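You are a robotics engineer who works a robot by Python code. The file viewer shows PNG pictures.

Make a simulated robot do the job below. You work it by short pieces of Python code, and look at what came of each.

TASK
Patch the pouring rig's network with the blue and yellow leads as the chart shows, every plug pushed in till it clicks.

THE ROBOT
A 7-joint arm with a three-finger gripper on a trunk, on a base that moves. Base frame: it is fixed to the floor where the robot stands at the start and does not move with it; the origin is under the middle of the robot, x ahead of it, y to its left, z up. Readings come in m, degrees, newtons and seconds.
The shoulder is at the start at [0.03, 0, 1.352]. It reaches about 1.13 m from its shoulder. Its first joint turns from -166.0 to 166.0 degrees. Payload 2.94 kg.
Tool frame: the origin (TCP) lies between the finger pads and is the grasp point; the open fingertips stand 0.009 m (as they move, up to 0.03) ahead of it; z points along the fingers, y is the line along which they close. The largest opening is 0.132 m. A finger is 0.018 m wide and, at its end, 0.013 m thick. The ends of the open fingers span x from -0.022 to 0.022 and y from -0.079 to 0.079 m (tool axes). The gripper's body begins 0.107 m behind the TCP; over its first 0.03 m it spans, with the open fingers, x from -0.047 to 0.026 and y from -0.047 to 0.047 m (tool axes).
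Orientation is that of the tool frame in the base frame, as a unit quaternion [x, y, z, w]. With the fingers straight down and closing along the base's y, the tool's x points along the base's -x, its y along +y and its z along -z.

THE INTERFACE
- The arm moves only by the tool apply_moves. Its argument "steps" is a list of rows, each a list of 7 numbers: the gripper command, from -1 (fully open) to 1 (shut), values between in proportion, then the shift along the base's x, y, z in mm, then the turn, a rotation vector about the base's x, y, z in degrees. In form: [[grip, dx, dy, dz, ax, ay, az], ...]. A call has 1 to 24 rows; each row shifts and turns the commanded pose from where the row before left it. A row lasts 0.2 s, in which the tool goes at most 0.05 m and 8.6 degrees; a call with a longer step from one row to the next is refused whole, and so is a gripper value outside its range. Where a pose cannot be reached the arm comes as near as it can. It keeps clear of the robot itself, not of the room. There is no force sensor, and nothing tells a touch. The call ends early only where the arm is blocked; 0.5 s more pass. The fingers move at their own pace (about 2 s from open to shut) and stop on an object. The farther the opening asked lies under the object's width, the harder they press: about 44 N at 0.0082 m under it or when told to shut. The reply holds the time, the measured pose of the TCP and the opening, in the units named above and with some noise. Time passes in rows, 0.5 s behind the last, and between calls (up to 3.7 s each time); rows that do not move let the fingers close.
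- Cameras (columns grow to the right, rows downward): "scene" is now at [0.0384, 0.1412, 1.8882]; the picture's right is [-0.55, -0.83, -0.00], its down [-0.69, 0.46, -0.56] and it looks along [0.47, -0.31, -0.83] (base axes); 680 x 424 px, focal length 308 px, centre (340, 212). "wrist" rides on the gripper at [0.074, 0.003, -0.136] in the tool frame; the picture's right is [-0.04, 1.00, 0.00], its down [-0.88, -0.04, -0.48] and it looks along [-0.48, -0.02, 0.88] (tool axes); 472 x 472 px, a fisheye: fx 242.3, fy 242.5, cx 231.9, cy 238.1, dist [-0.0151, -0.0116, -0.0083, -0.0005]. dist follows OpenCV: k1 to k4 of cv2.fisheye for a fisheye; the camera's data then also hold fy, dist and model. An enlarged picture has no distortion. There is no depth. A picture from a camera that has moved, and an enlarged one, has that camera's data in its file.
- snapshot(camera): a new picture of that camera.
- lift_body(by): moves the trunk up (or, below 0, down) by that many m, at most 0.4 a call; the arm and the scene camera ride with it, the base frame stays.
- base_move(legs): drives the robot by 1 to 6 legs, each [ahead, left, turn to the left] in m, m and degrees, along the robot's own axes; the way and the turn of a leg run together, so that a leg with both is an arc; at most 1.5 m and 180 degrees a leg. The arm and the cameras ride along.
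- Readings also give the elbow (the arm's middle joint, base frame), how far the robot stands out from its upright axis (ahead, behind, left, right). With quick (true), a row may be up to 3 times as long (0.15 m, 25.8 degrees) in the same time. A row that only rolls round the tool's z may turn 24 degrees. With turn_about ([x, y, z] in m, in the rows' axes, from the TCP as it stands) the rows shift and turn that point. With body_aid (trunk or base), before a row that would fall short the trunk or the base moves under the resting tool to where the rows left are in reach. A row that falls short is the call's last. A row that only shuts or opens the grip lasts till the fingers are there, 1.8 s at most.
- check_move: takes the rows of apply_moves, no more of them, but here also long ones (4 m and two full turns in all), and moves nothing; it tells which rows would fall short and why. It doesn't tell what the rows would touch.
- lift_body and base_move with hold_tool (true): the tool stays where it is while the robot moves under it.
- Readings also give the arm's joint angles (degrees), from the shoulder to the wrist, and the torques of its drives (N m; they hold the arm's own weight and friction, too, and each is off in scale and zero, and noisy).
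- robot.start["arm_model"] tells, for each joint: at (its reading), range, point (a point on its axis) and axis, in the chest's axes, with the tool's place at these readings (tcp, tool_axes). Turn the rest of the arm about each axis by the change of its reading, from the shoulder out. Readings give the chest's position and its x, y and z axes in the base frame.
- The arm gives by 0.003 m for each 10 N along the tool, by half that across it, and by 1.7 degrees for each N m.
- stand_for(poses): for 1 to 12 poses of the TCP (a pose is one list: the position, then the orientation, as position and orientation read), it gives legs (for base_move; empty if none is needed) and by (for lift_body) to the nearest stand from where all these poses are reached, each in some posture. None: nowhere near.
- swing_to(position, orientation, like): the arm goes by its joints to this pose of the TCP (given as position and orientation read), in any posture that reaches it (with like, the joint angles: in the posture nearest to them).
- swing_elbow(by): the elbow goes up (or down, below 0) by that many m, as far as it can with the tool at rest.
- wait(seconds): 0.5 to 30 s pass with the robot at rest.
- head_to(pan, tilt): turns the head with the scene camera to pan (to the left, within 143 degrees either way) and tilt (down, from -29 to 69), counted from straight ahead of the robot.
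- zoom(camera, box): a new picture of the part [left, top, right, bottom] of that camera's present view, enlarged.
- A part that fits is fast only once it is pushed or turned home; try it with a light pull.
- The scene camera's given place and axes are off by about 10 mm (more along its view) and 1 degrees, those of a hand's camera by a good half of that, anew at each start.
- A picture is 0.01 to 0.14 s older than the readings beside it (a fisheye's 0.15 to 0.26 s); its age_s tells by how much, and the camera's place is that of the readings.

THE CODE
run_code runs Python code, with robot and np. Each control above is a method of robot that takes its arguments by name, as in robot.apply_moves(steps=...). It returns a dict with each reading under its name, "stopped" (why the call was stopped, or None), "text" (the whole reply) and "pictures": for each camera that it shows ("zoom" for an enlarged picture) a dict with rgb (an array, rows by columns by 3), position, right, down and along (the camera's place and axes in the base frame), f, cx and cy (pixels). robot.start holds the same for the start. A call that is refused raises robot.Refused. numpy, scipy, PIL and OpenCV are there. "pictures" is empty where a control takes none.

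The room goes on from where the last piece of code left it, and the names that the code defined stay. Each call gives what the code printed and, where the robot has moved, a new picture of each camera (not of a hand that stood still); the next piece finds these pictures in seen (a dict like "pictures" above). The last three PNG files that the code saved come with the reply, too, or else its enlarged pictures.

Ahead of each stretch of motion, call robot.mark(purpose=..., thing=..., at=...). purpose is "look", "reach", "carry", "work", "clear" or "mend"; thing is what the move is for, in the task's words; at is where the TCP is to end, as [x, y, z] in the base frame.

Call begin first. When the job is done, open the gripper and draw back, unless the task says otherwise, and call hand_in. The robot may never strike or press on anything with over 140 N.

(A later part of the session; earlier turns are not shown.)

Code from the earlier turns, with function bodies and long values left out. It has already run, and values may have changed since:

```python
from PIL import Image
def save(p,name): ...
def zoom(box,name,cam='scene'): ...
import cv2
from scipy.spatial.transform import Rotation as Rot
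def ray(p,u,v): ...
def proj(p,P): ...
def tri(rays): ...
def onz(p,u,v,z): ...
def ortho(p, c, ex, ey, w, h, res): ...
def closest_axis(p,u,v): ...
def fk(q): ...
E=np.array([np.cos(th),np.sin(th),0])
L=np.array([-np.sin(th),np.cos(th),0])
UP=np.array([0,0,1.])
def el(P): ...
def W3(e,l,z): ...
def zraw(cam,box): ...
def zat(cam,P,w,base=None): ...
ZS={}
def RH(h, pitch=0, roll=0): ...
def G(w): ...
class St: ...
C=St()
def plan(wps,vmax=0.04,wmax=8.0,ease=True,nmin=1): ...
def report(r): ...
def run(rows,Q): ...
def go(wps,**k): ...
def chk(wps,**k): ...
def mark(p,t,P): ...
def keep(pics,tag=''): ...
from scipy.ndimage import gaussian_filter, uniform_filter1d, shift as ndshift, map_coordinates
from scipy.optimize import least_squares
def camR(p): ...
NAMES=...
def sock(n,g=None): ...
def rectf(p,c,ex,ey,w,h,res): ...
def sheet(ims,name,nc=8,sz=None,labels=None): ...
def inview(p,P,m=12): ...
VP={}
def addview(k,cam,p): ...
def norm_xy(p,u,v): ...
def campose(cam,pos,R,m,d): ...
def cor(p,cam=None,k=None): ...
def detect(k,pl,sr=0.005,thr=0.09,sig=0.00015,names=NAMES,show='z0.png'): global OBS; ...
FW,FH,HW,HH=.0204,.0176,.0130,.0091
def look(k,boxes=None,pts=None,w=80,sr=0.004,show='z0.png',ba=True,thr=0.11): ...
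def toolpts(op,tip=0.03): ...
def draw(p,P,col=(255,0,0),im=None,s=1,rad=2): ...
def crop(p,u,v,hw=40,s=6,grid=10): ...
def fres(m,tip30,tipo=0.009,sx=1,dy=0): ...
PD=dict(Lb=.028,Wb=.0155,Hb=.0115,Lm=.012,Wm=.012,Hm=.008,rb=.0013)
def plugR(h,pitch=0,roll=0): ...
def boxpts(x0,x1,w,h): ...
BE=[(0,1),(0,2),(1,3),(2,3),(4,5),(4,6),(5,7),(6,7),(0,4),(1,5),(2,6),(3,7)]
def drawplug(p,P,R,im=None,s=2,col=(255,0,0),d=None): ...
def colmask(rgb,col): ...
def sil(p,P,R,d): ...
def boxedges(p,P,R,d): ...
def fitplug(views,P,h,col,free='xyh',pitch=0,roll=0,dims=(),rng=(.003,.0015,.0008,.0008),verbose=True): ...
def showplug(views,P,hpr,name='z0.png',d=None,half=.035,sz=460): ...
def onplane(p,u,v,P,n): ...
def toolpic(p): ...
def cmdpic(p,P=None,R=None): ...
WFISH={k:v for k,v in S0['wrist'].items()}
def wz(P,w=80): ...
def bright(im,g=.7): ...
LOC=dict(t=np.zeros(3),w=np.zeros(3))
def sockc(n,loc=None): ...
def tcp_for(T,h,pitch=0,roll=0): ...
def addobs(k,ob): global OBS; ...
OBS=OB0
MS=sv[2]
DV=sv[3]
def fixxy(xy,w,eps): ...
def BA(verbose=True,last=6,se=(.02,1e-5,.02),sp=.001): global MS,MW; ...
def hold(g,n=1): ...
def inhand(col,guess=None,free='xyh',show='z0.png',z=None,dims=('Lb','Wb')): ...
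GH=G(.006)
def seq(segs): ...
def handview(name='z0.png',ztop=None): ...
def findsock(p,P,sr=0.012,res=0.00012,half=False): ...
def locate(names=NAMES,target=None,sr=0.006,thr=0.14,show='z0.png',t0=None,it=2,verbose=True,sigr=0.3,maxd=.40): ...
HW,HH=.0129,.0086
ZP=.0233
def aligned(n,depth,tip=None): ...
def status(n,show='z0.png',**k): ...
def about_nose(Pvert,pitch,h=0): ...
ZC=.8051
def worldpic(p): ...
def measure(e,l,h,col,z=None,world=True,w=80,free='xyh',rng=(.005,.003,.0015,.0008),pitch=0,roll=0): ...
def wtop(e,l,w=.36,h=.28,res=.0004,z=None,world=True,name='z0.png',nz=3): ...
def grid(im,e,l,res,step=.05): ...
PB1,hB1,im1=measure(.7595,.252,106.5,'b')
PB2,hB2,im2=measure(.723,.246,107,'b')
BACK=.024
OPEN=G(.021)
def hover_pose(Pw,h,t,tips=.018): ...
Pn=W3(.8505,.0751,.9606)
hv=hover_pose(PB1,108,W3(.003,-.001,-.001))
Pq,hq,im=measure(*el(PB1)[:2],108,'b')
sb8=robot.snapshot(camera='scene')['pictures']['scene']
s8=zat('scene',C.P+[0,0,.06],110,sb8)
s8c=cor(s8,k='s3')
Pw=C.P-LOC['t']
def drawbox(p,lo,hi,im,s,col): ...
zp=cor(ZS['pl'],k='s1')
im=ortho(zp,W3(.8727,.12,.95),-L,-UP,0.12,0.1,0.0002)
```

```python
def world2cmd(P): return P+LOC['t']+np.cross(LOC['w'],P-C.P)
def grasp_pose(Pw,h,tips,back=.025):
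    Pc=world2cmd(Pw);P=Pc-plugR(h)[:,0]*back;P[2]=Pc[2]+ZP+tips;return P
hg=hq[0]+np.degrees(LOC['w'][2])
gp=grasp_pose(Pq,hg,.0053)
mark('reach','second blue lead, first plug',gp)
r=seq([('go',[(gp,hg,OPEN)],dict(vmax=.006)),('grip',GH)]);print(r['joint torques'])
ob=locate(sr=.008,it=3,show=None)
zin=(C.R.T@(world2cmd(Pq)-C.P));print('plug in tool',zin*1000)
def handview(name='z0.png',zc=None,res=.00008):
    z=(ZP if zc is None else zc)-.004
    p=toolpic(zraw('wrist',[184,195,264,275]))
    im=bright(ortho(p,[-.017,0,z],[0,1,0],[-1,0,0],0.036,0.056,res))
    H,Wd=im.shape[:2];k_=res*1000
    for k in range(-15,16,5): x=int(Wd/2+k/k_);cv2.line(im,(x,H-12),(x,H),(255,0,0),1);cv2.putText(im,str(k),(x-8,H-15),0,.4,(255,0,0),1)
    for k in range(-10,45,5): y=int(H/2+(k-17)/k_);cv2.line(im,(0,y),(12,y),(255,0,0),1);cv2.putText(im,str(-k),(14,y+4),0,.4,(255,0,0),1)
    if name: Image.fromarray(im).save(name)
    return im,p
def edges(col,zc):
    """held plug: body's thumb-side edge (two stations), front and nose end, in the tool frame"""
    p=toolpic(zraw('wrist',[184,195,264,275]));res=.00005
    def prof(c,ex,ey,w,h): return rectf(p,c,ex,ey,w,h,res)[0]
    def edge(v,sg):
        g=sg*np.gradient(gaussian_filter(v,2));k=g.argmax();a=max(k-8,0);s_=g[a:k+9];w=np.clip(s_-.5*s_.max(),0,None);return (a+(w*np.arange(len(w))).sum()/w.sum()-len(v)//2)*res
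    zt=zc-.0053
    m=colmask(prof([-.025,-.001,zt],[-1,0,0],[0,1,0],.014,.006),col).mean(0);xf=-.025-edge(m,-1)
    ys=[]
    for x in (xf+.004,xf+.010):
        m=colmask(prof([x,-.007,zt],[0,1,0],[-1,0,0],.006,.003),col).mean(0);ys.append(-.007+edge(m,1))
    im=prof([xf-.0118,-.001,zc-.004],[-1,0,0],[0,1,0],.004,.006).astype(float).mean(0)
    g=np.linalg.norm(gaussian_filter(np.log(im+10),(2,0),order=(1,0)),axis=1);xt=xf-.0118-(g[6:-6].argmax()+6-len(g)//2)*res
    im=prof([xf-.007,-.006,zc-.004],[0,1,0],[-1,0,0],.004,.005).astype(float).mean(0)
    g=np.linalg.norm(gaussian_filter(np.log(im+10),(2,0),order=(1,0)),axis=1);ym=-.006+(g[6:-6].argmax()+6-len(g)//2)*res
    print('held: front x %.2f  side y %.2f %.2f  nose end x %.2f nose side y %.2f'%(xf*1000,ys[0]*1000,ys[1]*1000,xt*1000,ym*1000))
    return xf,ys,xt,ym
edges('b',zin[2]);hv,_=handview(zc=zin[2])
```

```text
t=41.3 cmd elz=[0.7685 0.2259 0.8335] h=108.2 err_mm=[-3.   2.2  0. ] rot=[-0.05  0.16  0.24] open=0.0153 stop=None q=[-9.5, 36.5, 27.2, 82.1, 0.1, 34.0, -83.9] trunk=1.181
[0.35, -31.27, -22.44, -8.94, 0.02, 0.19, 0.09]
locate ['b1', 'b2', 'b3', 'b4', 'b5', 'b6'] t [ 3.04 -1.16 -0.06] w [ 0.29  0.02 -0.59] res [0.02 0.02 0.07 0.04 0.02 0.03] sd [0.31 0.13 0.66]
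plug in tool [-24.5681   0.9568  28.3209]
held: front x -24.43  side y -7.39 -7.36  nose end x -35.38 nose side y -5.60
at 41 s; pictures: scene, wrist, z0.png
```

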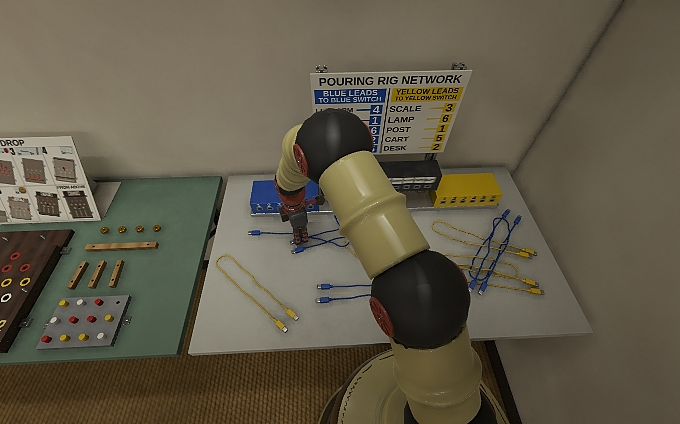

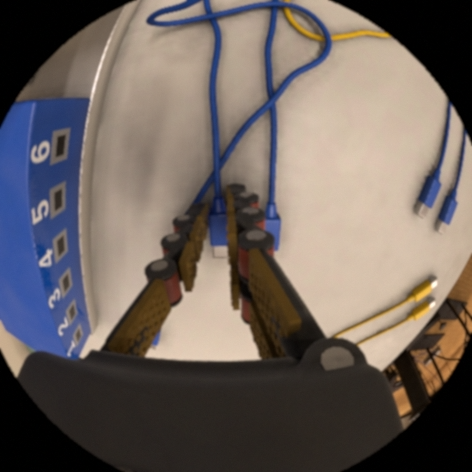

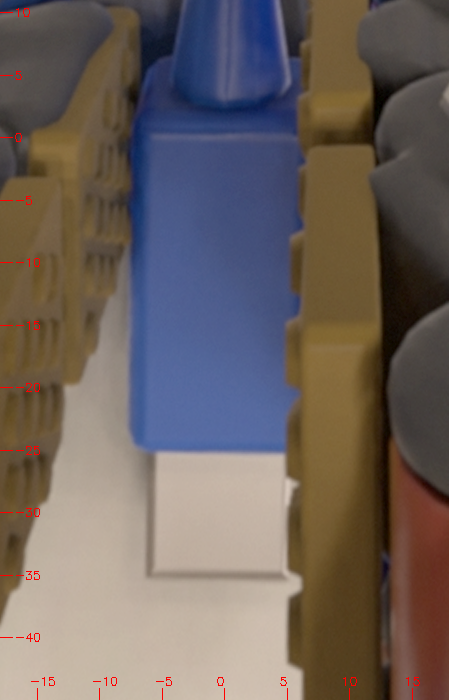

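```python
def pre_pose(n,t,tip,gap=.004,h=0.3): return sock(n)+t-E*gap-RH(h)@tip
TIPT=np.array([-.0357,-.0004,zin[2]+.0001])
pre=pre_pose('b6',W3(.0027,-.0008,-.0008),TIPT,h=-.3)
mark('carry','second blue lead to blue 6',pre)
r=go([(C.P+W3(.004,-.002,.018),100,GH),(pre+W3(-.022,.004,0),25,GH),(pre,-.3,GH)])
def lineup(n,col,show='z0.png',t0=None,sr=.008,**k):
    ob=locate(target=n,t0=t0,sr=sr,it=3,show=None,**k)
    s_=C.R.T@(sockc(n)-C.P);xf,ys,xt,ym=edges(col,TIPT[2])
    print('socket in tool',np.round(s_*1000,2),' miss (ahead, left, up) mm',np.round(el(C.R@(s_-TIPT))*1000,2))
    handview(show,zc=TIPT[2]);return s_
s_=lineup('b6','b',t0=W3(.0027,-.0008,-.0008))
```

```text
t=44.9 cmd elz=[0.8357 0.1908 0.875 ] h=-0.3 err_mm=[-3.3  1.9  0.9] rot=[-0.01  0.11 -0.13] open=0.0151 stop=None q=[-4.4, 38.7, 23.4, 75.5, 0.0, 42.2, 19.9] trunk=1.182
locate ['b1', 'b2', 'b3', 'b4', 'b6', 'LEFT'] t [ 4.04 -2.15 -0.1 ] w [-0.09 -0.18 -0.23] res [0.02 0.04 0.03 0.01 0.06 0.03] sd [0.13 0.15 0.15]
held: front x -24.61  side y -7.25 -7.16  nose end x -36.26 nose side y -6.00
socket in tool [-41.14  -1.91  27.6 ]  miss (ahead, left, up) mm [ 5.43 -1.54  0.82]
at 45 s; pictures: scene, wrist, z0.png
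```

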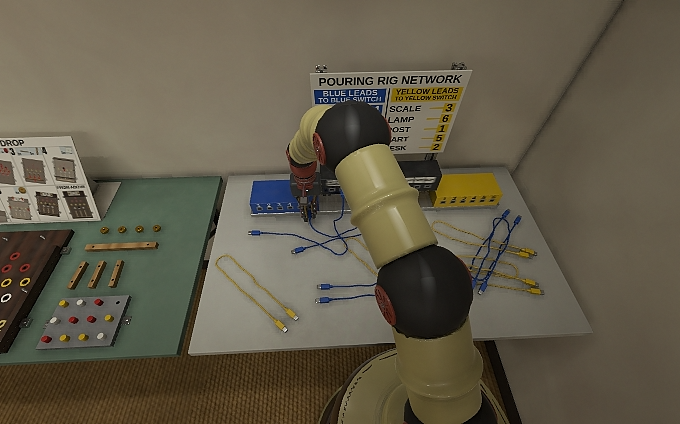

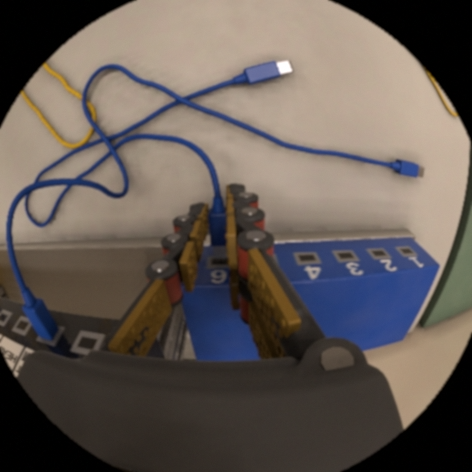

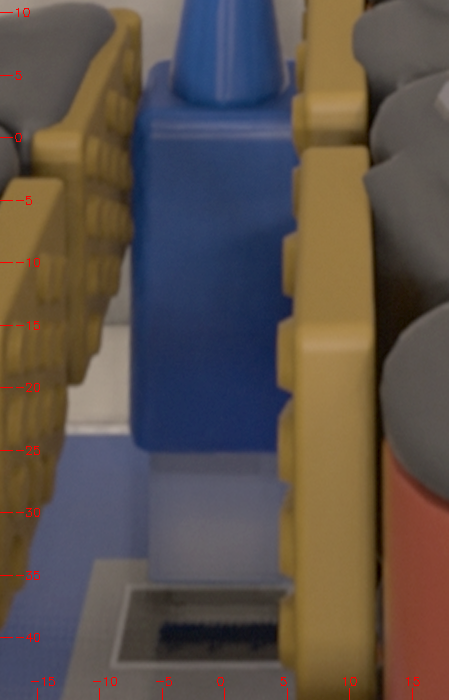

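```python
def enter(n,s_,depth=.008,latx=.0006):
    m=el(C.R@(s_-TIPT));dl=m[1]+np.clip(m[1]*.8,-latx,latx)
    P1=C.P+W3(max(m[0]-.0015,0),dl,m[2]);P2=C.P+W3(m[0]+depth,m[1]+(dl-m[1])*.7,m[2])
    C.seat=C.P+W3(m[0]+.0106,m[1],m[2]);C.t_free=LOC['t'].copy()
    mark('work',f'push plug into {n}',C.seat)
    r=seq([('go',[(P1,C.h,GH)],dict(vmax=.004)),('go',[(P2,C.h,GH)],dict(vmax=.004))]);print(r['joint torques'])
    LOC['t']=LOC['t']+E*.003
    return r
def status(n,show='z0.png',**k):
    ob=locate(target=None,show=None,**k)
    s_=C.R.T@(sockc(n)-C.P);print('socket in tool',np.round(s_*1000,2),'nose depth mm',round((s_[0]-TIPT[0])*1000,2))
    hv,hp=handview(show,zc=TIPT[2]);return s_,hv
TIPT[0]=-.036
r=enter('b6',s_)
s_,hv=status('b6',sr=.012,it=3,sigr=.6)
```

```text
t=46.5 cmd elz=[0.8488 0.1888 0.8758] h=-0.3 err_mm=[-6.1  1.9  0.7] rot=[-0.07  0.57  0.1 ] open=0.0152 stop=None q=[-3.8, 40.3, 22.5, 73.5, 0.3, 44.0, 19.1] trunk=1.1824
[2.23, -34.47, -26.81, -13.26, -0.31, -1.51, 0.05]
locate ['b1', 'b2', 'b3', 'b4', 'LEFT'] t [ 7.98 -2.72 -0.49] w [-0.08 -0.5  -0.35] res [0.02 0.02 0.03 0.03 0.01] sd [0.16 0.17 0.15]
socket in tool [-32.11  -0.56  28.73] nose depth mm 3.89
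at 47 s; pictures: scene, wrist, z0.png
```

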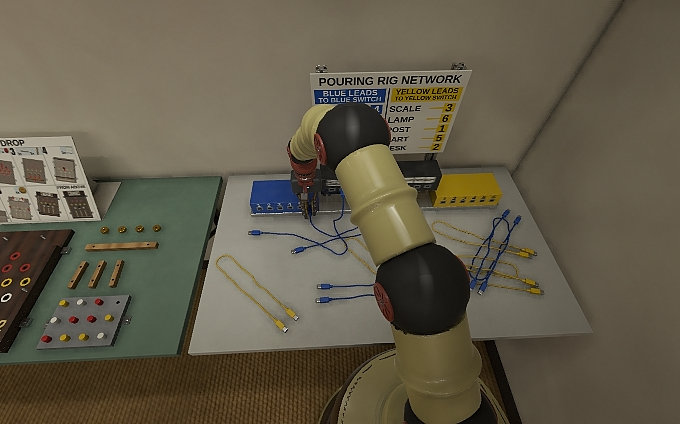

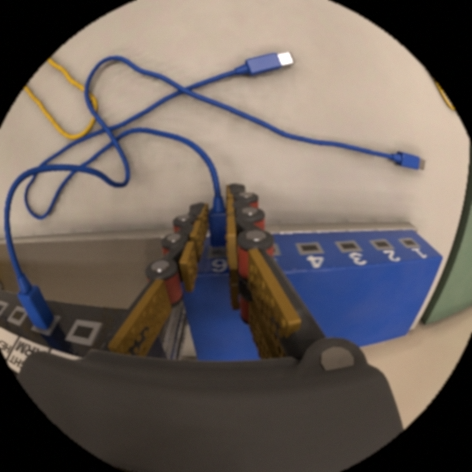

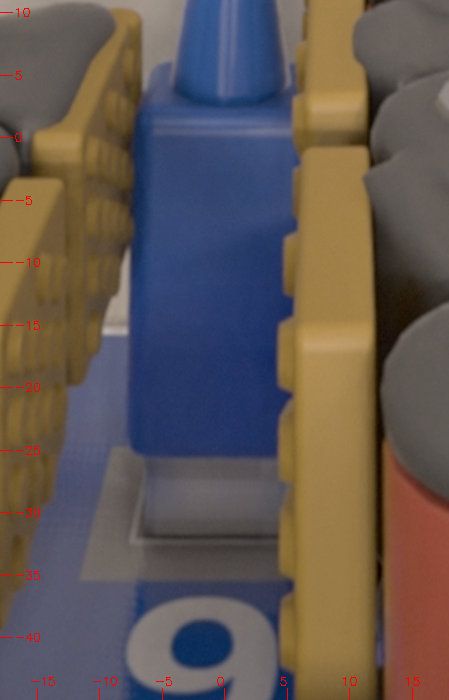

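```python
def about_nose(Pvert,pitch,h):
    piv=np.array([-.025,0,TIPT[2]]);return Pvert+RH(h)@piv-RH(h,pitch)@piv
def home(n,over=.0125,pull=.006,pitch=1.3,col='b'):
    h=C.h
    mark('work',f'push plug home in {n}',C.seat)
    r=go([(about_nose(C.seat+E*over,pitch,h),h,GH,pitch,0)],vmax=.006);f1=r['joint torques']
    LOC['t']=C.t_free+E*(over+.0003);LOC['w']=L*np.radians(-1.5)
    s1,i1=status(n,show=None,sr=.014,it=3,sigr=1.5);x1=edges(col,TIPT[2])[0]
    mark('work',f'light pull on plug in {n}',C.seat)
    r=go([(C.seat-E*pull,h,GH)],vmax=.008);f2=r['joint torques']
    LOC['t']=C.t_free-E*(pull-.0005);LOC['w']=np.zeros(3)
    s2,i2=status(n,show=None,sr=.014,it=3,sigr=1);x2=edges(col,TIPT[2])[0]
    print('wrist torques push',f1[4:6],'pull',f2[4:6],' gap body-mouth mm: push %.2f pull %.2f'%((x1-s1[0])*1000,(x2-s2[0])*1000))
    sheet([i1,i2],'z0.png')
home('b6')
```

```text
t=47.6 cmd elz=[0.8633 0.1892 0.8753] h=-0.3 err_mm=[-14.7   0.3  -1. ] rot=[-0.68  0.4  -0.14] open=0.0152 stop=None q=[-4.0, 41.3, 22.4, 72.4, -1.1, 43.1, 20.4] trunk=1.1821
locate ['b1', 'b2', 'b3', 'b4', 'LEFT'] t [15.13 -2.6   0.49] w [ 0.36 -0.25 -0.05] res [0.01 0.04 0.06 0.03 0.  ] sd [0.15 0.16 0.12]
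socket in tool [-24.03  -0.56  27.88] nose depth mm 11.97
held: front x -28.60  side y -7.28 -7.69  nose end x -41.30 nose side y -4.40
t=49.1 cmd elz=[0.8454 0.1892 0.8758] h=-0.3 err_mm=[ 0.6  0.3 -0.3] rot=[-0.07 -0.36  0.1 ] open=0.0152 stop=None q=[-3.9, 39.6, 23.0, 74.1, -0.1, 42.5, 19.2] trunk=1.1813
locate ['b1', 'b2', 'b3', 'b4', 'LEFT'] t [-1.94 -2.33  0.83] w [-0.04  0.51 -0.4 ] res [0.02 0.03 0.05 0.03 0.  ] sd [0.15 0.17 0.16]
socket in tool [-25.09  -0.65  27.86] nose depth mm 10.91
held: front x -24.12  side y -7.76 -9.32  nose end x -35.62 nose side y -7.70
wrist torques push [-2.69, -8.11] pull [0.61, 2.24]  gap body-mouth mm: push -4.57 pull 0.98
at 49 s; pictures: scene, wrist, z0.png
```

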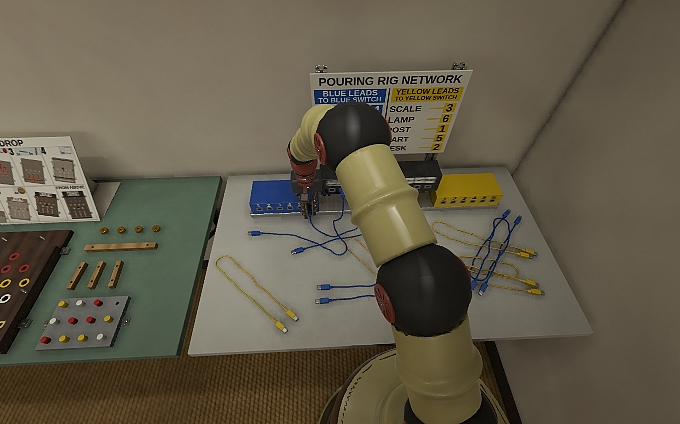

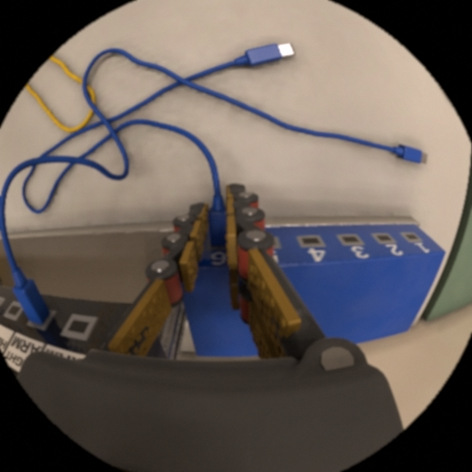

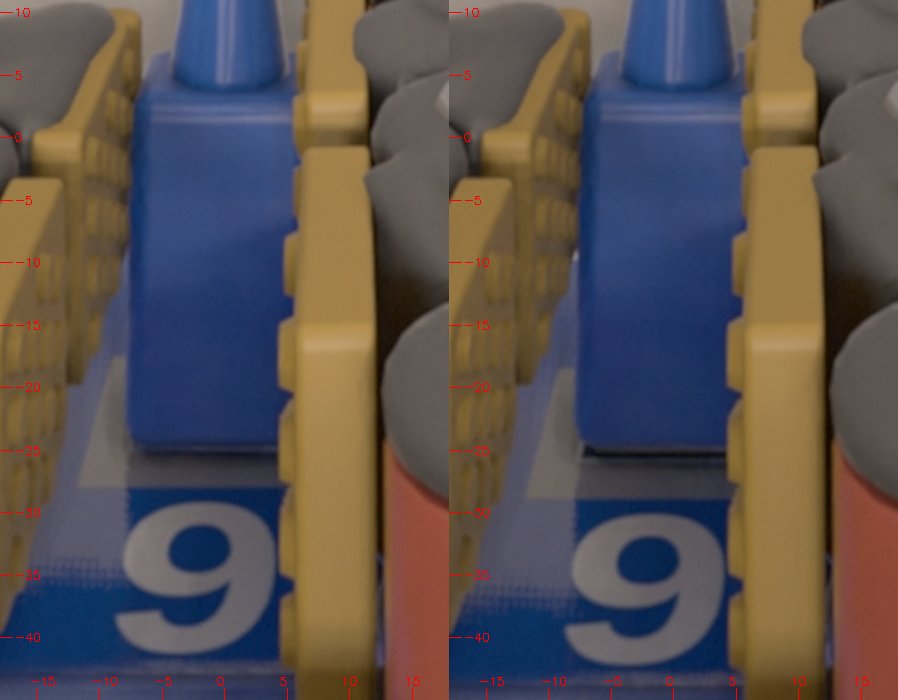

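```python
PA2,hA2,im=measure(.801,.402,88.5,'b')
def depart(n,nxt,wps,OP=None,up=.022):
    OP=OP or OPEN
    P1=C.P+W3(-.004,0,up)
    mark('clear',f'plug in {n}',P1)
    segs=[('grip',OP)]
    r=seq(segs)
    mark('reach',nxt,wps[-1][0])
    return go([(P1,C.h,OP)]+wps)
hv=hover_pose(PA2,88.5,W3(.0045,-.001,-.001))
r=depart('blue 6','first blue lead, second plug',[(W3(.82,.27,.905),30,OPEN),(hv+W3(0,-.012,.018),80,OPEN),(hv,88.5,OPEN)])
def athover(Pw,h,col,t0,useloc=True):
    LOC['t']=np.array(t0);LOC['w']=np.zeros(3)
    if useloc: ob=locate(sr=.008,it=3,show=None)
    Pq,hq,im=measure(*el(Pw)[:2],h,col,z=Pw[2])
    sheet([im,bright(wz(Pq+LOC['t']-plugR(h)[:,0]*.02,130)['rgb'])],'z0.png')
    print('plug in tool',np.round(C.R.T@(world2cmd(Pq)-C.P)*1000,1));return Pq,hq
Pq,hq=athover(PA2,88.5,'b',W3(.0045,-.001,-.001))
```

```text
plug elz [800.5 398.3 805.1] h,p,r [88.1  0.   0. ] {} n [109] inl 104
t=50.1 cmd elz=[0.8454 0.1892 0.8758] h=-0.3 err_mm=[-1.7  2.6  0.1] rot=[-0.01  0.11  0.21] open=0.0207 stop=None q=[-4.0, 39.8, 22.8, 74.0, 0.1, 43.2, 19.1] trunk=1.1829
t=53.3 cmd elz=[0.8044 0.3733 0.8454] h=88.5 err_mm=[-3.7  2.4  0.1] rot=[-0.23 -0.11 -0.13] open=0.0207 stop=None q=[-19.1, 48.5, 20.4, 64.5, -0.3, 46.2, -53.9] trunk=1.1831
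locate ['b1', 'b2', 'b3'] t [ 6.3  -1.64  0.57] w [ 0.23  0.01 -0.25] res [0.04 0.04 0.03] sd [0.22 0.3  0.49]
plug elz [800.7 398.6 805.1] h,p,r [87.9  0.   0. ] {} n [106] inl 94
plug in tool [-23.8  -2.2  39.6]
at 53 s; pictures: scene, wrist, z0.png
```

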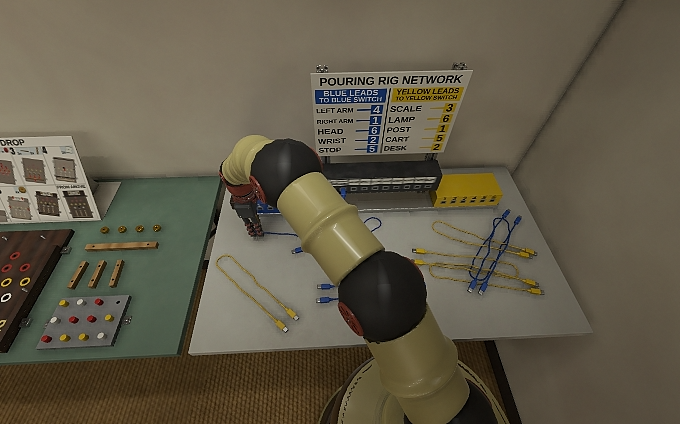

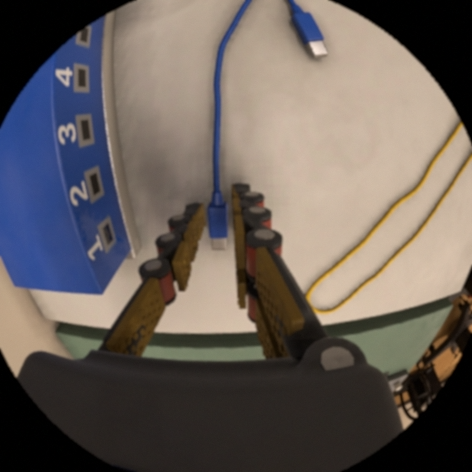

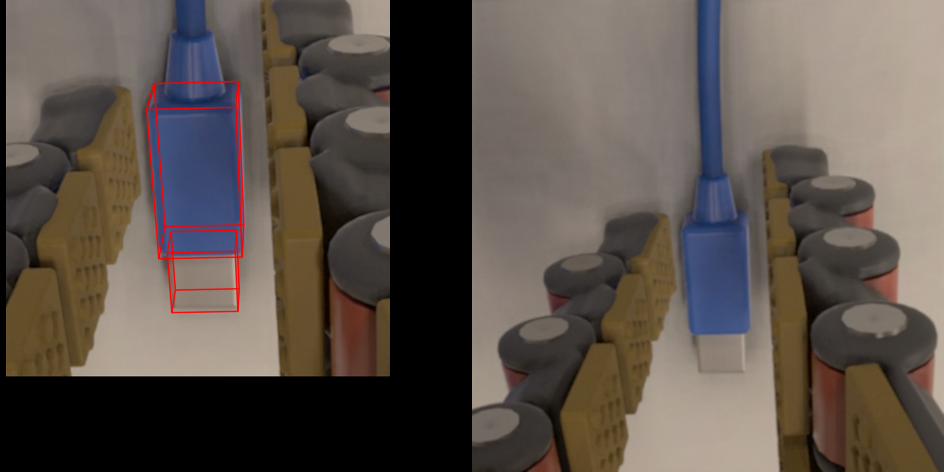

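```python
USED={'RIGHT ARM','b6'}
_loc=locate
def locate(names=None,**k): return _loc([n for n in (names or NAMES) if n not in USED],**k)
def grab(Pq,hq,col,what,tips=-.0015,useloc=True,back=.025,OP=None,shift=None):
    global TIPT
    OP=OP or C.g
    hg=hq[0]+np.degrees(LOC['w'][2]);hg+=360*round((C.h-hg)/360)
    gp=grasp_pose(Pq,hg,tips,back)
    if shift is not None: gp=gp+shift
    mid=gp.copy();mid[2]=max(gp[2]+.008,(gp[2]+C.P[2])/2)
    mark('reach',what,gp)
    r=seq([('go',[(mid,hg,OP),(gp,hg,OP)],dict(vmax=.007)),('grip',GH)]);print(r['joint torques'])
    z=ZP+max(tips,0)
    if useloc:
        ob=locate(sr=.01,it=3,show=None)
        zin=(C.R.T@(world2cmd(Pq)-C.P));print('plug in tool by sockets',zin*1000)
        if tips>0 and ob and len(ob)>2: z=zin[2]
    xf,ys,xt,ym=edges(col,z+.0001)
    TIPT=np.array([xf-.0116,-.0004,z+.0001]);print('TIPT',TIPT*1000)
    return handview('z1.png',zc=z)[0]
i0=grab(Pq,hq,'b','first blue lead, second plug')
pre=pre_pose('b1',W3(.006,-.002,0),TIPT,h=-.3)
mark('carry','first blue lead to blue 1',pre)
r=go([(C.P+W3(.002,0,.018),80,GH),(pre+W3(-.018,0,0),20,GH),(pre,-.3,GH)])
s_=lineup('b1','b',t0=W3(.006,-.002,0))
```

```text
t=55.5 cmd elz=[0.8061 0.3721 0.8276] h=87.7 err_mm=[-2.6  1.8  0.6] rot=[-0.18  0.14  0.11] open=0.0148 stop=None q=[-18.9, 50.3, 20.5, 63.4, -0.1, 45.6, -53.7] trunk=1.1825
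[0.39, -34.44, -23.21, -9.84, -0.1, -0.23, 0.09]
locate ['b1', 'b2', 'b3'] t [ 5.89 -2.18 -0.54] w [ 0.22  0.01 -0.43] res [0.04 0.01 0.02] sd [0.24 0.25 0.45]
plug in tool by sockets [-24.3873   0.2922  22.911 ]
held: front x -24.66  side y -7.28 -7.28  nose end x -35.96 nose side y -6.10
TIPT [-36.2599  -0.4     23.4   ]
t=58.4 cmd elz=[0.8384 0.3696 0.8708] h=-0.3 err_mm=[-3.9  2.8  0.5] rot=[ 0.21  0.14 -0.01] open=0.0148 stop=None q=[-17.2, 50.6, 17.8, 59.9, 0.4, 51.3, 32.4] trunk=1.1821
locate ['b3', 'b4', 'b5'] t [ 5.02 -2.39  3.07] w [ 0.61  0.09 -0.86] res [0.07 0.09 0.09] sd [1.9  0.66 2.96]
held: front x -24.68  side y -7.25 -7.19  nose end x -36.43 nose side y -6.00
socket in tool [-39.27  -1.04  20.37]  miss (ahead, left, up) mm [ 3.01 -0.65  3.03]
at 58 s; pictures: scene, wrist, z1.png, z0.png
```

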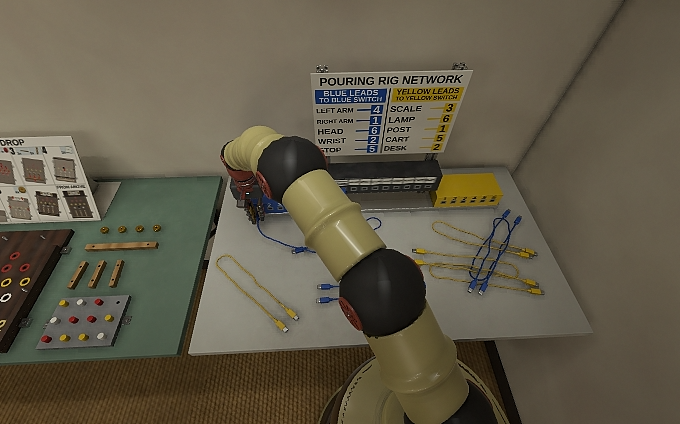

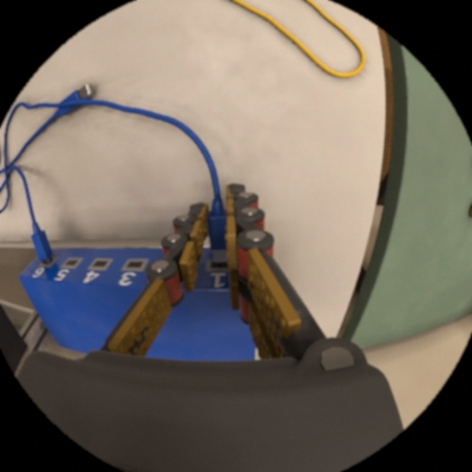

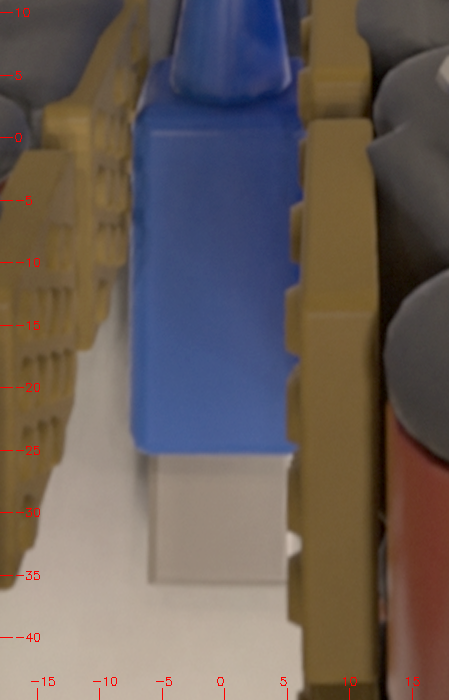

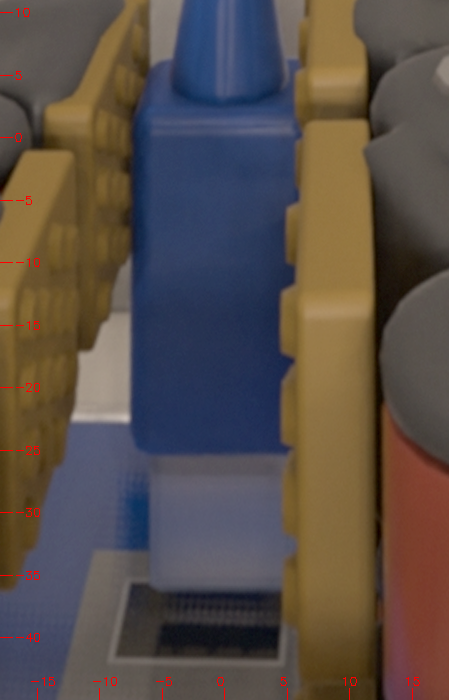

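```python
# scene reference picture registered on the rig model
ob1=[o for o in OBS if o[0]=='s1'];cam,pos1,R1=VP['s1']
def f1(x):
    pos,R=campose('s',pos1,R1,MS,x[:6]);c_=(np.array([sock(o[1]) for o in ob1])-pos)@R
    return np.r_[((c_[:,:2]/c_[:,2:]-np.array([o[2:4] for o in ob1]))/.00005).ravel(),x[:3]/.005,x[3:6]/.005]
s=least_squares(f1,DV['s1'],x_scale=.001);DV['s1']=s.x;print(np.abs(s.fun).max())
TRES=.0002
def labelpos(n): return UP*(.0195 if len(n)==2 else .032)
def labelsize(n): return (.018,.0175) if len(n)==2 else (.036,.030)
def feat(im,n):
    f=im.astype(np.float32);g=f[...,0] if n[0]=='b' and len(n)==2 else (f[...,0]+f[...,1])/2
    g=np.log(g+25);return gaussian_filter(g,1.5)-gaussian_filter(g,12)
TPL={};ims=[]
for n in NAMES:
    best=None
    for k in('blue','pl','pr','yel'):
        q=cor(ZS[k],k='s1');w,h=labelsize(n);im,ok=rectf(q,sock(n)+labelpos(n),-L,-UP,w+.008,h+.008,TRES)
        if best is None or ok.mean()>best[0]: best=(ok.mean(),im)
    TPL[n]=feat(best[1],n)[20:-20,20:-20];ims.append(best[1][20:-20,20:-20])
sheet(ims,'z2.png',nc=8)
def findlabel(p,P,n,sr):
    w,h=labelsize(n);k=int(round(sr/TRES));im,ok=rectf(p,P,-L,-UP,w+2*k*TRES+.008,h+2*k*TRES+.008,TRES)
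    F=feat(im,n)[20:-20,20:-20];S=cv2.matchTemplate(F.astype(np.float32),TPL[n].astype(np.float32),cv2.TM_CCOEFF_NORMED)
    v,u=np.unravel_index(S.argmax(),S.shape);sc_=S[v,u]
    if not(0<u<S.shape[1]-1 and 0<v<S.shape[0]-1): return P,0,im
    du=(S[v,u-1]-S[v,u+1])/(2*(S[v,u-1]-2*S[v,u]+S[v,u+1]));dv=(S[v-1,u]-S[v+1,u])/(2*(S[v-1,u]-2*S[v,u]+S[v+1,u]))
    return P-L*(u+du-(S.shape[1]-1)/2)*TRES-UP*(v+dv-(S.shape[0]-1)/2)*TRES,sc_,im
def findtarget(p,P,sr=.004,res=.0001):
    """mouth behind the held nose: its top edge and the thumb-side edge"""
    im,ok=rectf(p,P,-L,-UP,FW+2*sr+.004,FH+2*sr+.004,res);f=np.log(im.astype(float).mean(2)+12)
    gx=gaussian_filter(f,2.5,order=(0,1))*1.5;gy=gaussian_filter(f,2.5,order=(1,0))*1.5
    Vx=uniform_filter1d(gx,int(.005/res),axis=0);Hy=uniform_filter1d(gy,int(.007/res),axis=1)
    def sh(a,dx,dy): return ndshift(a,(-dy/res,-dx/res),order=1)
    T=np.sqrt(np.clip([sh(Vx,HW/2,-.0012),sh(-Hy,.002,-.0087/2)],0,None));S=T.prod(0)
    ny,nx=S.shape;k=int(sr/res);S2=np.zeros_like(S);sl=(slice(ny//2-k,ny//2+k+1),slice(nx//2-k,nx//2+k+1));S2[sl]=S[sl]
    v,u=np.unravel_index(S2.argmax(),S.shape);vis=im.copy()
    for sx in(-1,1):
        for sy in(-1,1): cv2.circle(vis,(int(u+sx*HW/2/res),int(v+sy*.0087/2/res)),2,(255,0,0),-1)
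    return P-L*(u-nx//2)*res-UP*(v-ny//2)*res,T[:,v,u].min(),vis
def rigpt(P,loc=None):
    loc=loc or LOC;return P+loc['t']+np.cross(loc['w'],P-C.P)
LOFF={'b':np.zeros(3),'y':np.zeros(3),'p':np.zeros(3)}
def kind(n): return n[0] if len(n)==2 else 'p'
def locate(names=None,target=None,sr=0.006,thr=0.14,show=None,t0=None,it=3,verbose=True,sigr=0.35,maxd=.36,sigt=.003):
    if t0 is not None: LOC['t']=np.array(t0,float);LOC['w']=np.zeros(3)
    f0=cmdpic(WFISH);o=f0['position'];items=[];tp=LOC['t'].copy();wp=LOC['w'].copy()
    for n in (names or NAMES):
        for typ,P in (('m',sock(n)),('l',sock(n)+labelpos(n)+LOFF[kind(n)])):
            if typ=='m' and n in USED: continue
            Pc=rigpt(P);u,v=proj(f0,Pc)[0];d=np.linalg.norm(Pc-o)
            if np.hypot(u-232,v-238)<(212 if typ=='m' else 200) and v<345 and d<maxd and (Pc-o)@E/d>.12:
                items.append((typ,n,P,wz(Pc,80 if typ=='m' or len(n)==2 else float(np.clip(18/d,80,140)))))
    ob=[]
    for i in range(it):
        ob=[];ims=[];lab=[];r_=sr if i==0 else (0.003 if i==1 else .0015)
        for typ,n,P,p in items:
            if typ=='l': Q,mn,vis=findlabel(p,rigpt(P),n,r_);ok=mn>.86
            elif n==target:
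                if i==0: continue
                Q,mn,vis=findtarget(p,rigpt(P),r_);ok=mn>thr
            else:
                Q,mn,me,vis=findsock(p,rigpt(P),sr=r_,res=.00015 if i==0 else .00012);ok=mn>thr and abs(findsock.size[0]-HW)<.0008 and abs(findsock.size[1]-HH)<.0009
            ims.append(cv2.resize(vis,(160,140)));lab.append(f'{typ} {n[:5]} {mn:.2f}'+(' ok' if ok else ''))
            if ok: d=Q-o;ob.append((typ+':'+n[:4],P,d/np.linalg.norm(d)))
        if len(ob)==0: break
        sg=np.array([[(0.00004 if n[0]=='m' else .00008)+0.0004*np.linalg.norm(rigpt(P)-o)] for n,P,_ in ob]);PP=np.array([x[1] for x in ob]);DD=np.array([x[2] for x in ob])
        def f(x,raw=False):
            e=np.cross(rigpt(PP,dict(t=x[:3],w=x[3:]))-o,DD)
            if raw: return e
            return np.r_[(e/sg).ravel(),(x[3:]-wp)/np.radians(sigr),(x[:3]-tp)/sigt]
        s=least_squares(f,np.r_[LOC['t'],LOC['w']],loss='soft_l1',x_scale=.001);LOC['t']=s.x[:3];LOC['w']=s.x[3:]
    if show and items: sheet(ims,show,nc=8,labels=lab)
    if len(ob)==0: print('no landmarks found');LOC['sd']=np.ones(3)*9;return None
    J=s.jac;cov=np.linalg.inv(J.T@J);M=np.array([E,L,UP]);LOC['sd']=np.sqrt(np.diag(M@cov[:3,:3]@M.T))*1000;LOC['ob']=ob
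    if verbose:
        rs=np.linalg.norm(f(s.x,True),axis=1)*1000
        print('locate t',np.round(el(LOC['t'])*1000,2),'w',np.round(np.degrees(el(LOC['w'])),2),'sd',np.round(LOC['sd'],2),' '.join(f'{n}={x:.2f}' for (n,_,_),x in zip(ob,rs)))
    return ob
ob=locate(target='b1',t0=W3(.006,-.002,0),sr=.008,show='z1.png')
s_=C.R.T@(sockc('b1')-C.P);print(' miss (ahead, left, up) mm',np.round(el(C.R@(s_-TIPT))*1000,2))
```

```text
1.7465147157558203
locate t [ 7.1  -3.01  0.17] w [-0.09  0.21 -1.33] sd [0.35 0.15 0.47] m:b1=0.02 m:b3=0.07 l:b3=0.08 m:b4=0.04 l:b4=0.11 m:b5=0.13 l:b5=0.17
 miss (ahead, left, up) mm [ 5.04 -1.84  0.04]
at 58 s; pictures: z2.png, z1.png
```

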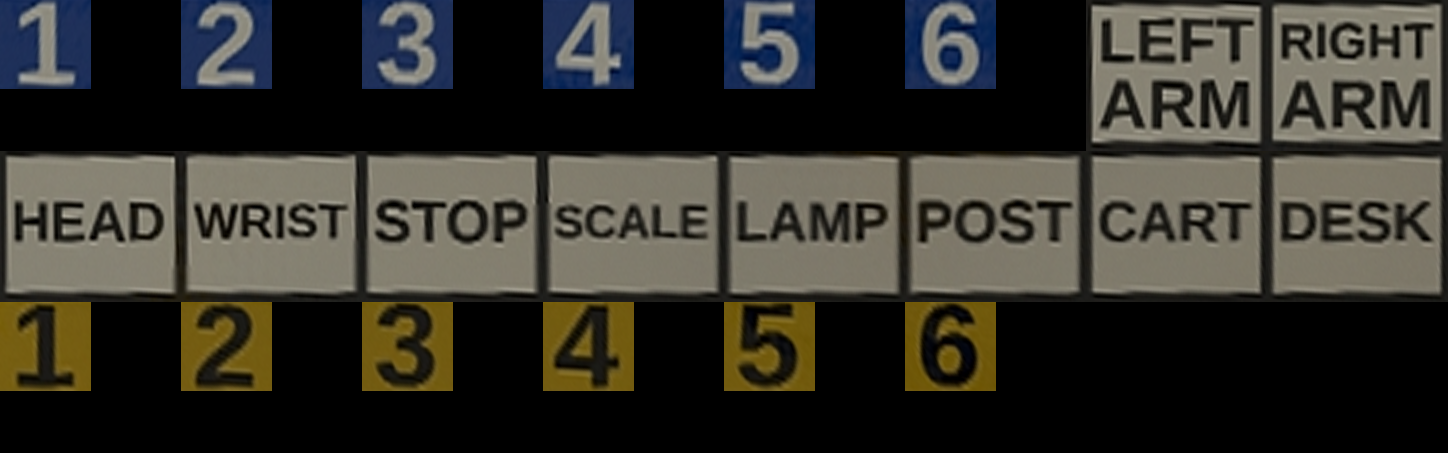

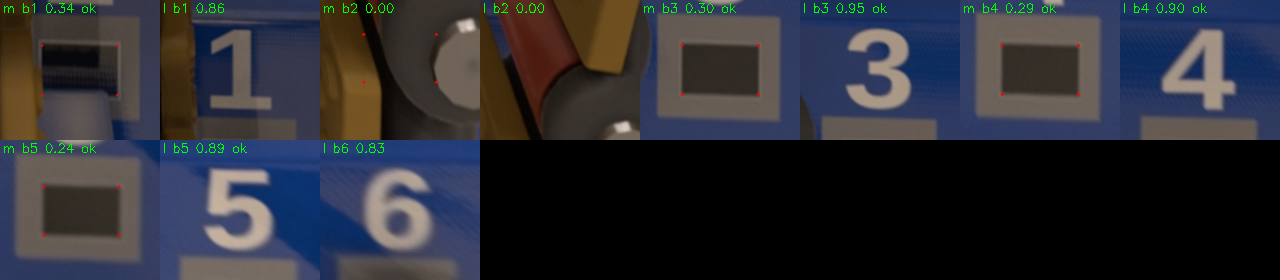

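```python
def enter(n,depth=.0085,latx=.0006,extra=(0,0)):
    s_=C.R.T@(sockc(n)-C.P);m=el(C.R@(s_-TIPT));m[1]+=extra[0];m[2]+=extra[1];dl=m[1]+np.clip(m[1]*.8,-latx,latx)
    h=C.h+0.7*(np.degrees(LOC['w'][2])-C.h);P0=C.P+C.R@TIPT-RH(h)@TIPT
    P1=P0+W3(max(m[0]-.0015,0),dl,m[2]);P2=P0+W3(m[0]+depth,m[1]+(dl-m[1])*.7,m[2])
    C.seat=P0+W3(m[0]+.0106,m[1],m[2]);C.t_free=LOC['t'].copy();C.w_free=LOC['w'].copy()
    mark('work',f'push plug into {n}',C.seat)
    r=seq([('go',[(P1,h,GH)],dict(vmax=.004)),('go',[(P2,h,GH)],dict(vmax=.004))]);print(r['joint torques'])
    LOC['t']=LOC['t']+E*.0035;LOC['w']=LOC['w']-L*np.radians(.3)
    USED.add(n)
    return status(n,sr=.010,sigr=.5)
def home(n,over=.012,pull=.006,pitch=1.2,col='b'):
    h=C.h
    mark('work',f'push plug home in {n}',C.seat)
    r=go([(about_nose(C.seat+E*over,pitch,h),h,GH,pitch,0)],vmax=.006);f1=r['joint torques']
    LOC['t']=C.t_free+E*(over-.0005);LOC['w']=C.w_free-L*np.radians(.8)
    s1,i1=status(n,show=None,sr=.012,sigr=1)
    mark('work',f'light pull on plug in {n}',C.seat)
    r=go([(C.seat-E*pull,h,GH)],vmax=.008);f2=r['joint torques']
    LOC['t']=C.t_free-E*(pull-.0003);LOC['w']=C.w_free+L*np.radians(.5)
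    s2,i2=status(n,show=None,sr=.012,sigr=.7)
    print('wrist torques push',f1[4:6],'pull',f2[4:6])
    sheet([i1,i2],'z0.png')
s_,hv=enter('b1')
if s_[0]-TIPT[0]>.0028: home('b1')
```

```text
t=59.8 cmd elz=[0.852  0.3678 0.8708] h=-1.0 err_mm=[-5.9  2.  -0. ] rot=[-0.03  0.23  0.01] open=0.0148 stop=None q=[-16.7, 52.6, 16.7, 57.5, 0.1, 53.0, 32.9] trunk=1.1823
[3.81, -36.96, -26.99, -14.17, -0.92, -1.83, -0.02]
locate t [10.92 -3.88 -1.65] w [-0.5   0.19 -0.91] sd [0.67 0.36 0.96] m:b3=0.02 l:b3=0.07 m:b4=0.08 l:b4=0.05 m:b5=0.03 l:b5=0.09
socket in tool [-31.62  -0.64  25.19] nose depth mm 4.64
t=60.7 cmd elz=[0.8656 0.3682 0.8703] h=-1.0 err_mm=[-13.7   1.1   0.8] rot=[-0.12  1.41  0.24] open=0.0148 stop=None q=[-16.3, 54.4, 15.8, 55.6, 0.3, 54.4, 31.9] trunk=1.1825
locate t [19.16 -3.84 -1.99] w [-0.16 -0.65 -0.73] sd [0.7 0.4 1. ] m:b3=0.02 l:b3=0.04 m:b4=0.07 l:b4=0.04 m:b5=0.03 l:b5=0.12
socket in tool [-26.04  -0.74  25.38] nose depth mm 10.22
t=61.9 cmd elz=[0.8481 0.3682 0.8708] h=-1.0 err_mm=[3.1 2.1 0.7] rot=[ 0.04 -0.34  0.24] open=0.0148 stop=None q=[-16.7, 52.1, 17.0, 58.0, -0.1, 52.2, 32.6] trunk=1.1832
locate t [ 1.67 -3.44 -1.05] w [-0.48  0.65 -0.92] sd [0.65 0.35 0.97] m:b3=0.02 l:b3=0.04 m:b4=0.05 l:b4=0.03 m:b5=0.03 l:b5=0.09
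socket in tool [-26.08  -0.77  24.79] nose depth mm 10.18
wrist torques push [-3.4, -6.49] pull [0.66, 2.55]
at 62 s; pictures: scene, wrist, z0.png
```

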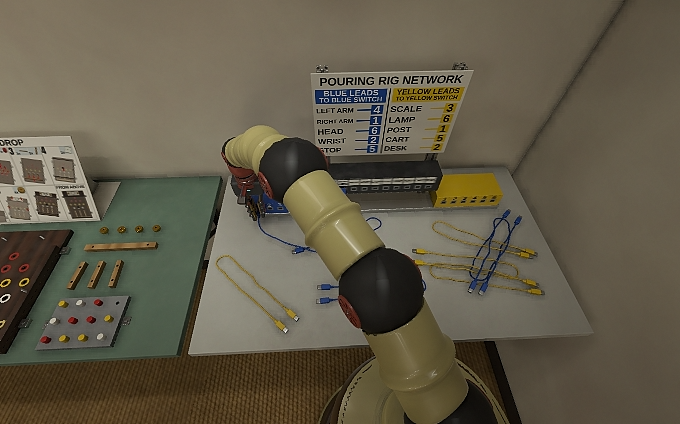

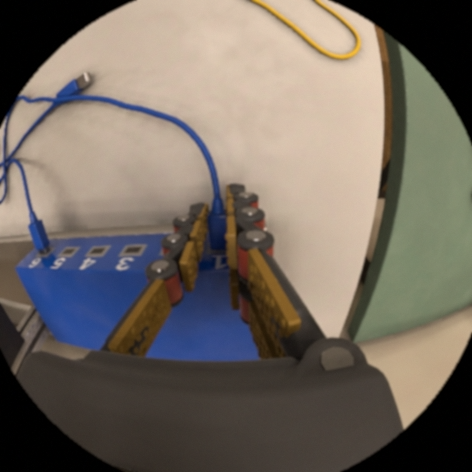

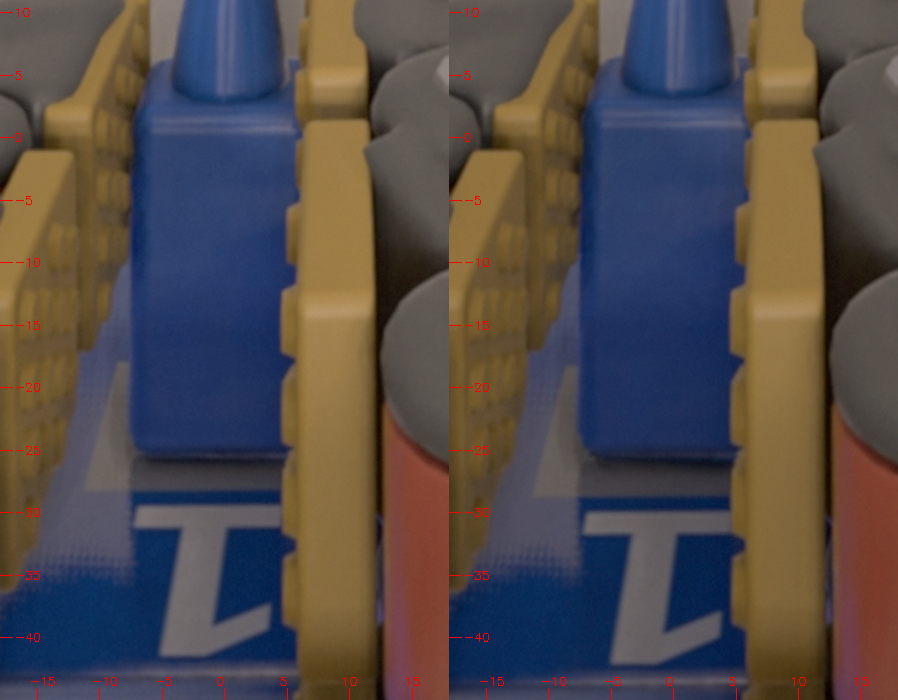

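```python
def stop_(e,l,w=.3,h=.2,res=.0004,name='z1.png',z=None):
    sb=robot.snapshot(camera='scene')['pictures']['scene'];z=ZC if z is None else z;out=None
    q=cor(sb,'scene',k='s1');cs=proj(q,[W3(e+a*h/2,l+b_*w/2,z) for a in(-1,1) for b_ in(-1,1)]);lo=np.maximum(cs.min(0),0);hi=np.minimum(cs.max(0),[680,424])
    nx=int(np.ceil((hi[0]-lo[0])/105));ny=int(np.ceil((hi[1]-lo[1])/64))
    for i in range(nx):
        for j in range(ny):
            u=lo[0]+(i+.5)*(hi[0]-lo[0])/nx;v=lo[1]+(j+.5)*(hi[1]-lo[1])/ny;u=np.clip(u,57,623);v=np.clip(v,36,388)
            p=cor(zraw('scene',[u-56.5,v-35.2,u+56.5,v+35.2]),'scene',k='s1');im,ok=rectf(p,W3(e,l,z),-L,-E,w,h,res)
            if out is None: out=np.zeros_like(im)
            out[ok]=im[ok]
    out=grid(bright(out,.75),e,l,res)
    if name: Image.fromarray(out).save(name)
    return out
stop_(.74,.24,.3,.2,.0003)
p=wz(W3(.73,.23,ZC),80);save(p,'z0.png')
PB2,hB2,im=measure(.7202,.2435,107,'b');sheet([im,bright(p['rgb'])],'z0.png')
```

```text
plug elz [722.1 242.  805.1] h,p,r [107.6   0.    0. ] {} n [51] inl 41
at 62 s; pictures: z1.png, z0.png
```

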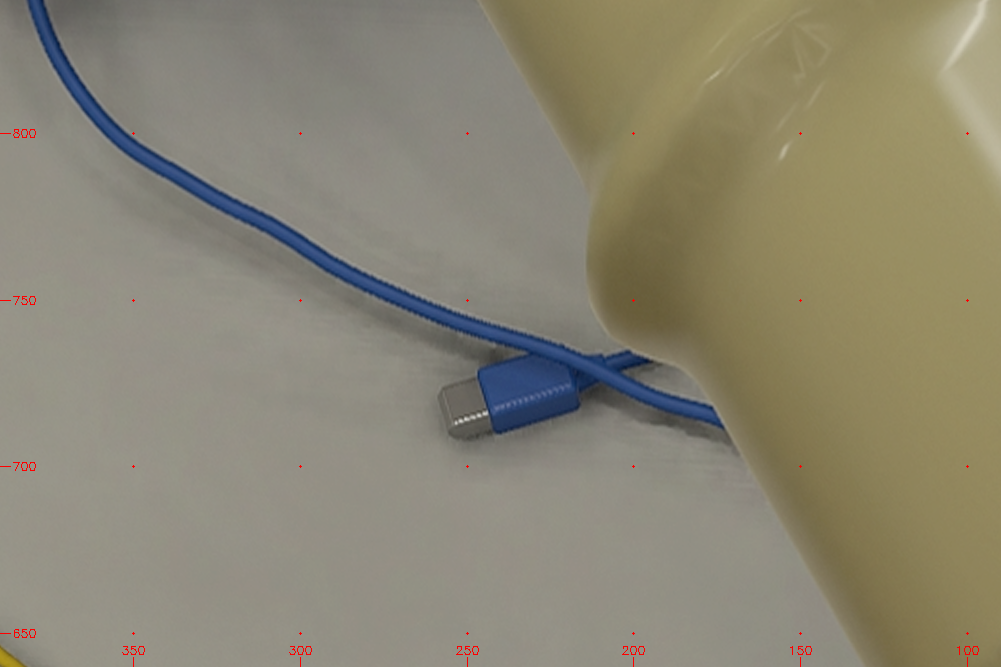

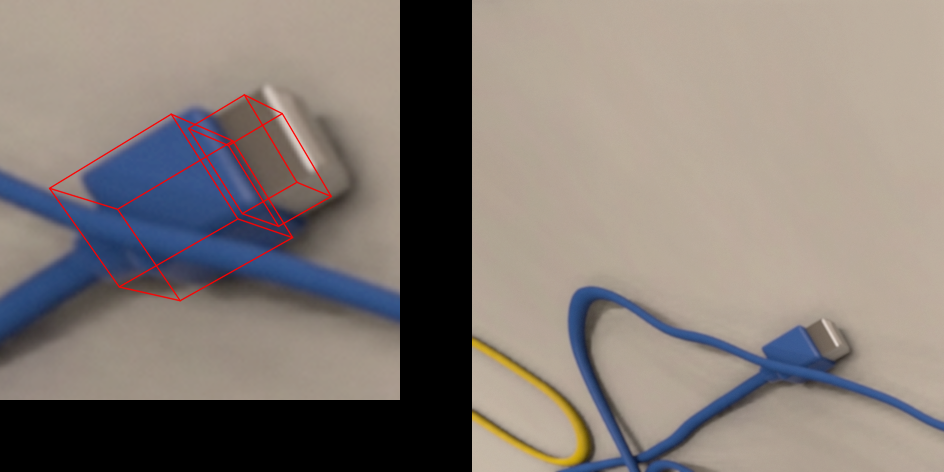

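```python
PB2=W3(.7202,.2435,ZC);hb=107
t0=W3(.0045,-.001,0)
hv=hover_pose(PB2,hb,t0)+plugR(hb)[:,0]*.052
r=depart('blue 1','second blue lead, second plug',[(W3(.79,.335,.90),40,OPEN),(hv+W3(.008,.008,.02),98,OPEN),(hv,hb,OPEN)])
ob=locate(t0=t0,sr=.008)
Pq,hq,im=measure(.7202,.2435,107,'b',rng=(.002,.001,.0008))
top=wtop(.73,.245,w=.16,h=.12,res=.0002,name=None,nz=2)
def foot(im,P,h,op,e,l,res,col=(0,255,0)):
    H,Wd=im.shape[:2];R=RH(h)
    for x0,x1,sy in[(.004,.022,1),(-.022,-.004,1),(-.009,.009,-1)]:
        q=[el(P+R@[x,sy*y,0]) for x,y in[(x0,op/2),(x1,op/2),(x1,op/2+.013),(x0,op/2+.013)]]
        cv2.polylines(im,[np.array([[Wd//2-(a[1]-l)/res,H//2-(a[0]-e)/res] for a in q]).round().astype(np.int32)],True,col,1)
    return im
foot(top,C.P-LOC['t'],hb,.021,.73,.245,.0002);foot(top,Pq-plugR(hb)[:,0]*.025,hb,.021,.73,.245,.0002,(255,255,0))
Image.fromarray(top).save('z1.png');sheet([im],'z0.png')
```

```text
t=63.4 cmd elz=[0.8481 0.3682 0.8708] h=-1.0 err_mm=[-2.5  1.  -0.6] rot=[0.09 0.24 0.13] open=0.0209 stop=None q=[-16.7, 52.1, 17.0, 58.1, 0.3, 52.6, 32.6] trunk=1.183
t=67.0 cmd elz=[0.7165 0.2693 0.8464] h=107.0 err_mm=[-1.5  0.7  0.2] rot=[-0.1   0.06 -0.02] open=0.0209 stop=None q=[-15.3, 31.0, 30.9, 85.1, 0.2, 32.7, -76.8] trunk=1.183
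locate t [ 2.19 -0.26 -0.82] w [0.   0.03 0.06] sd [1.1  0.84 1.28] m:b2=0.01 m:b3=0.01
plug elz [720.3 244.1 805.1] h,p,r [107.4   0.    0. ] {} n [91] inl 84
at 67 s; pictures: scene, wrist, z1.png, z0.png
```

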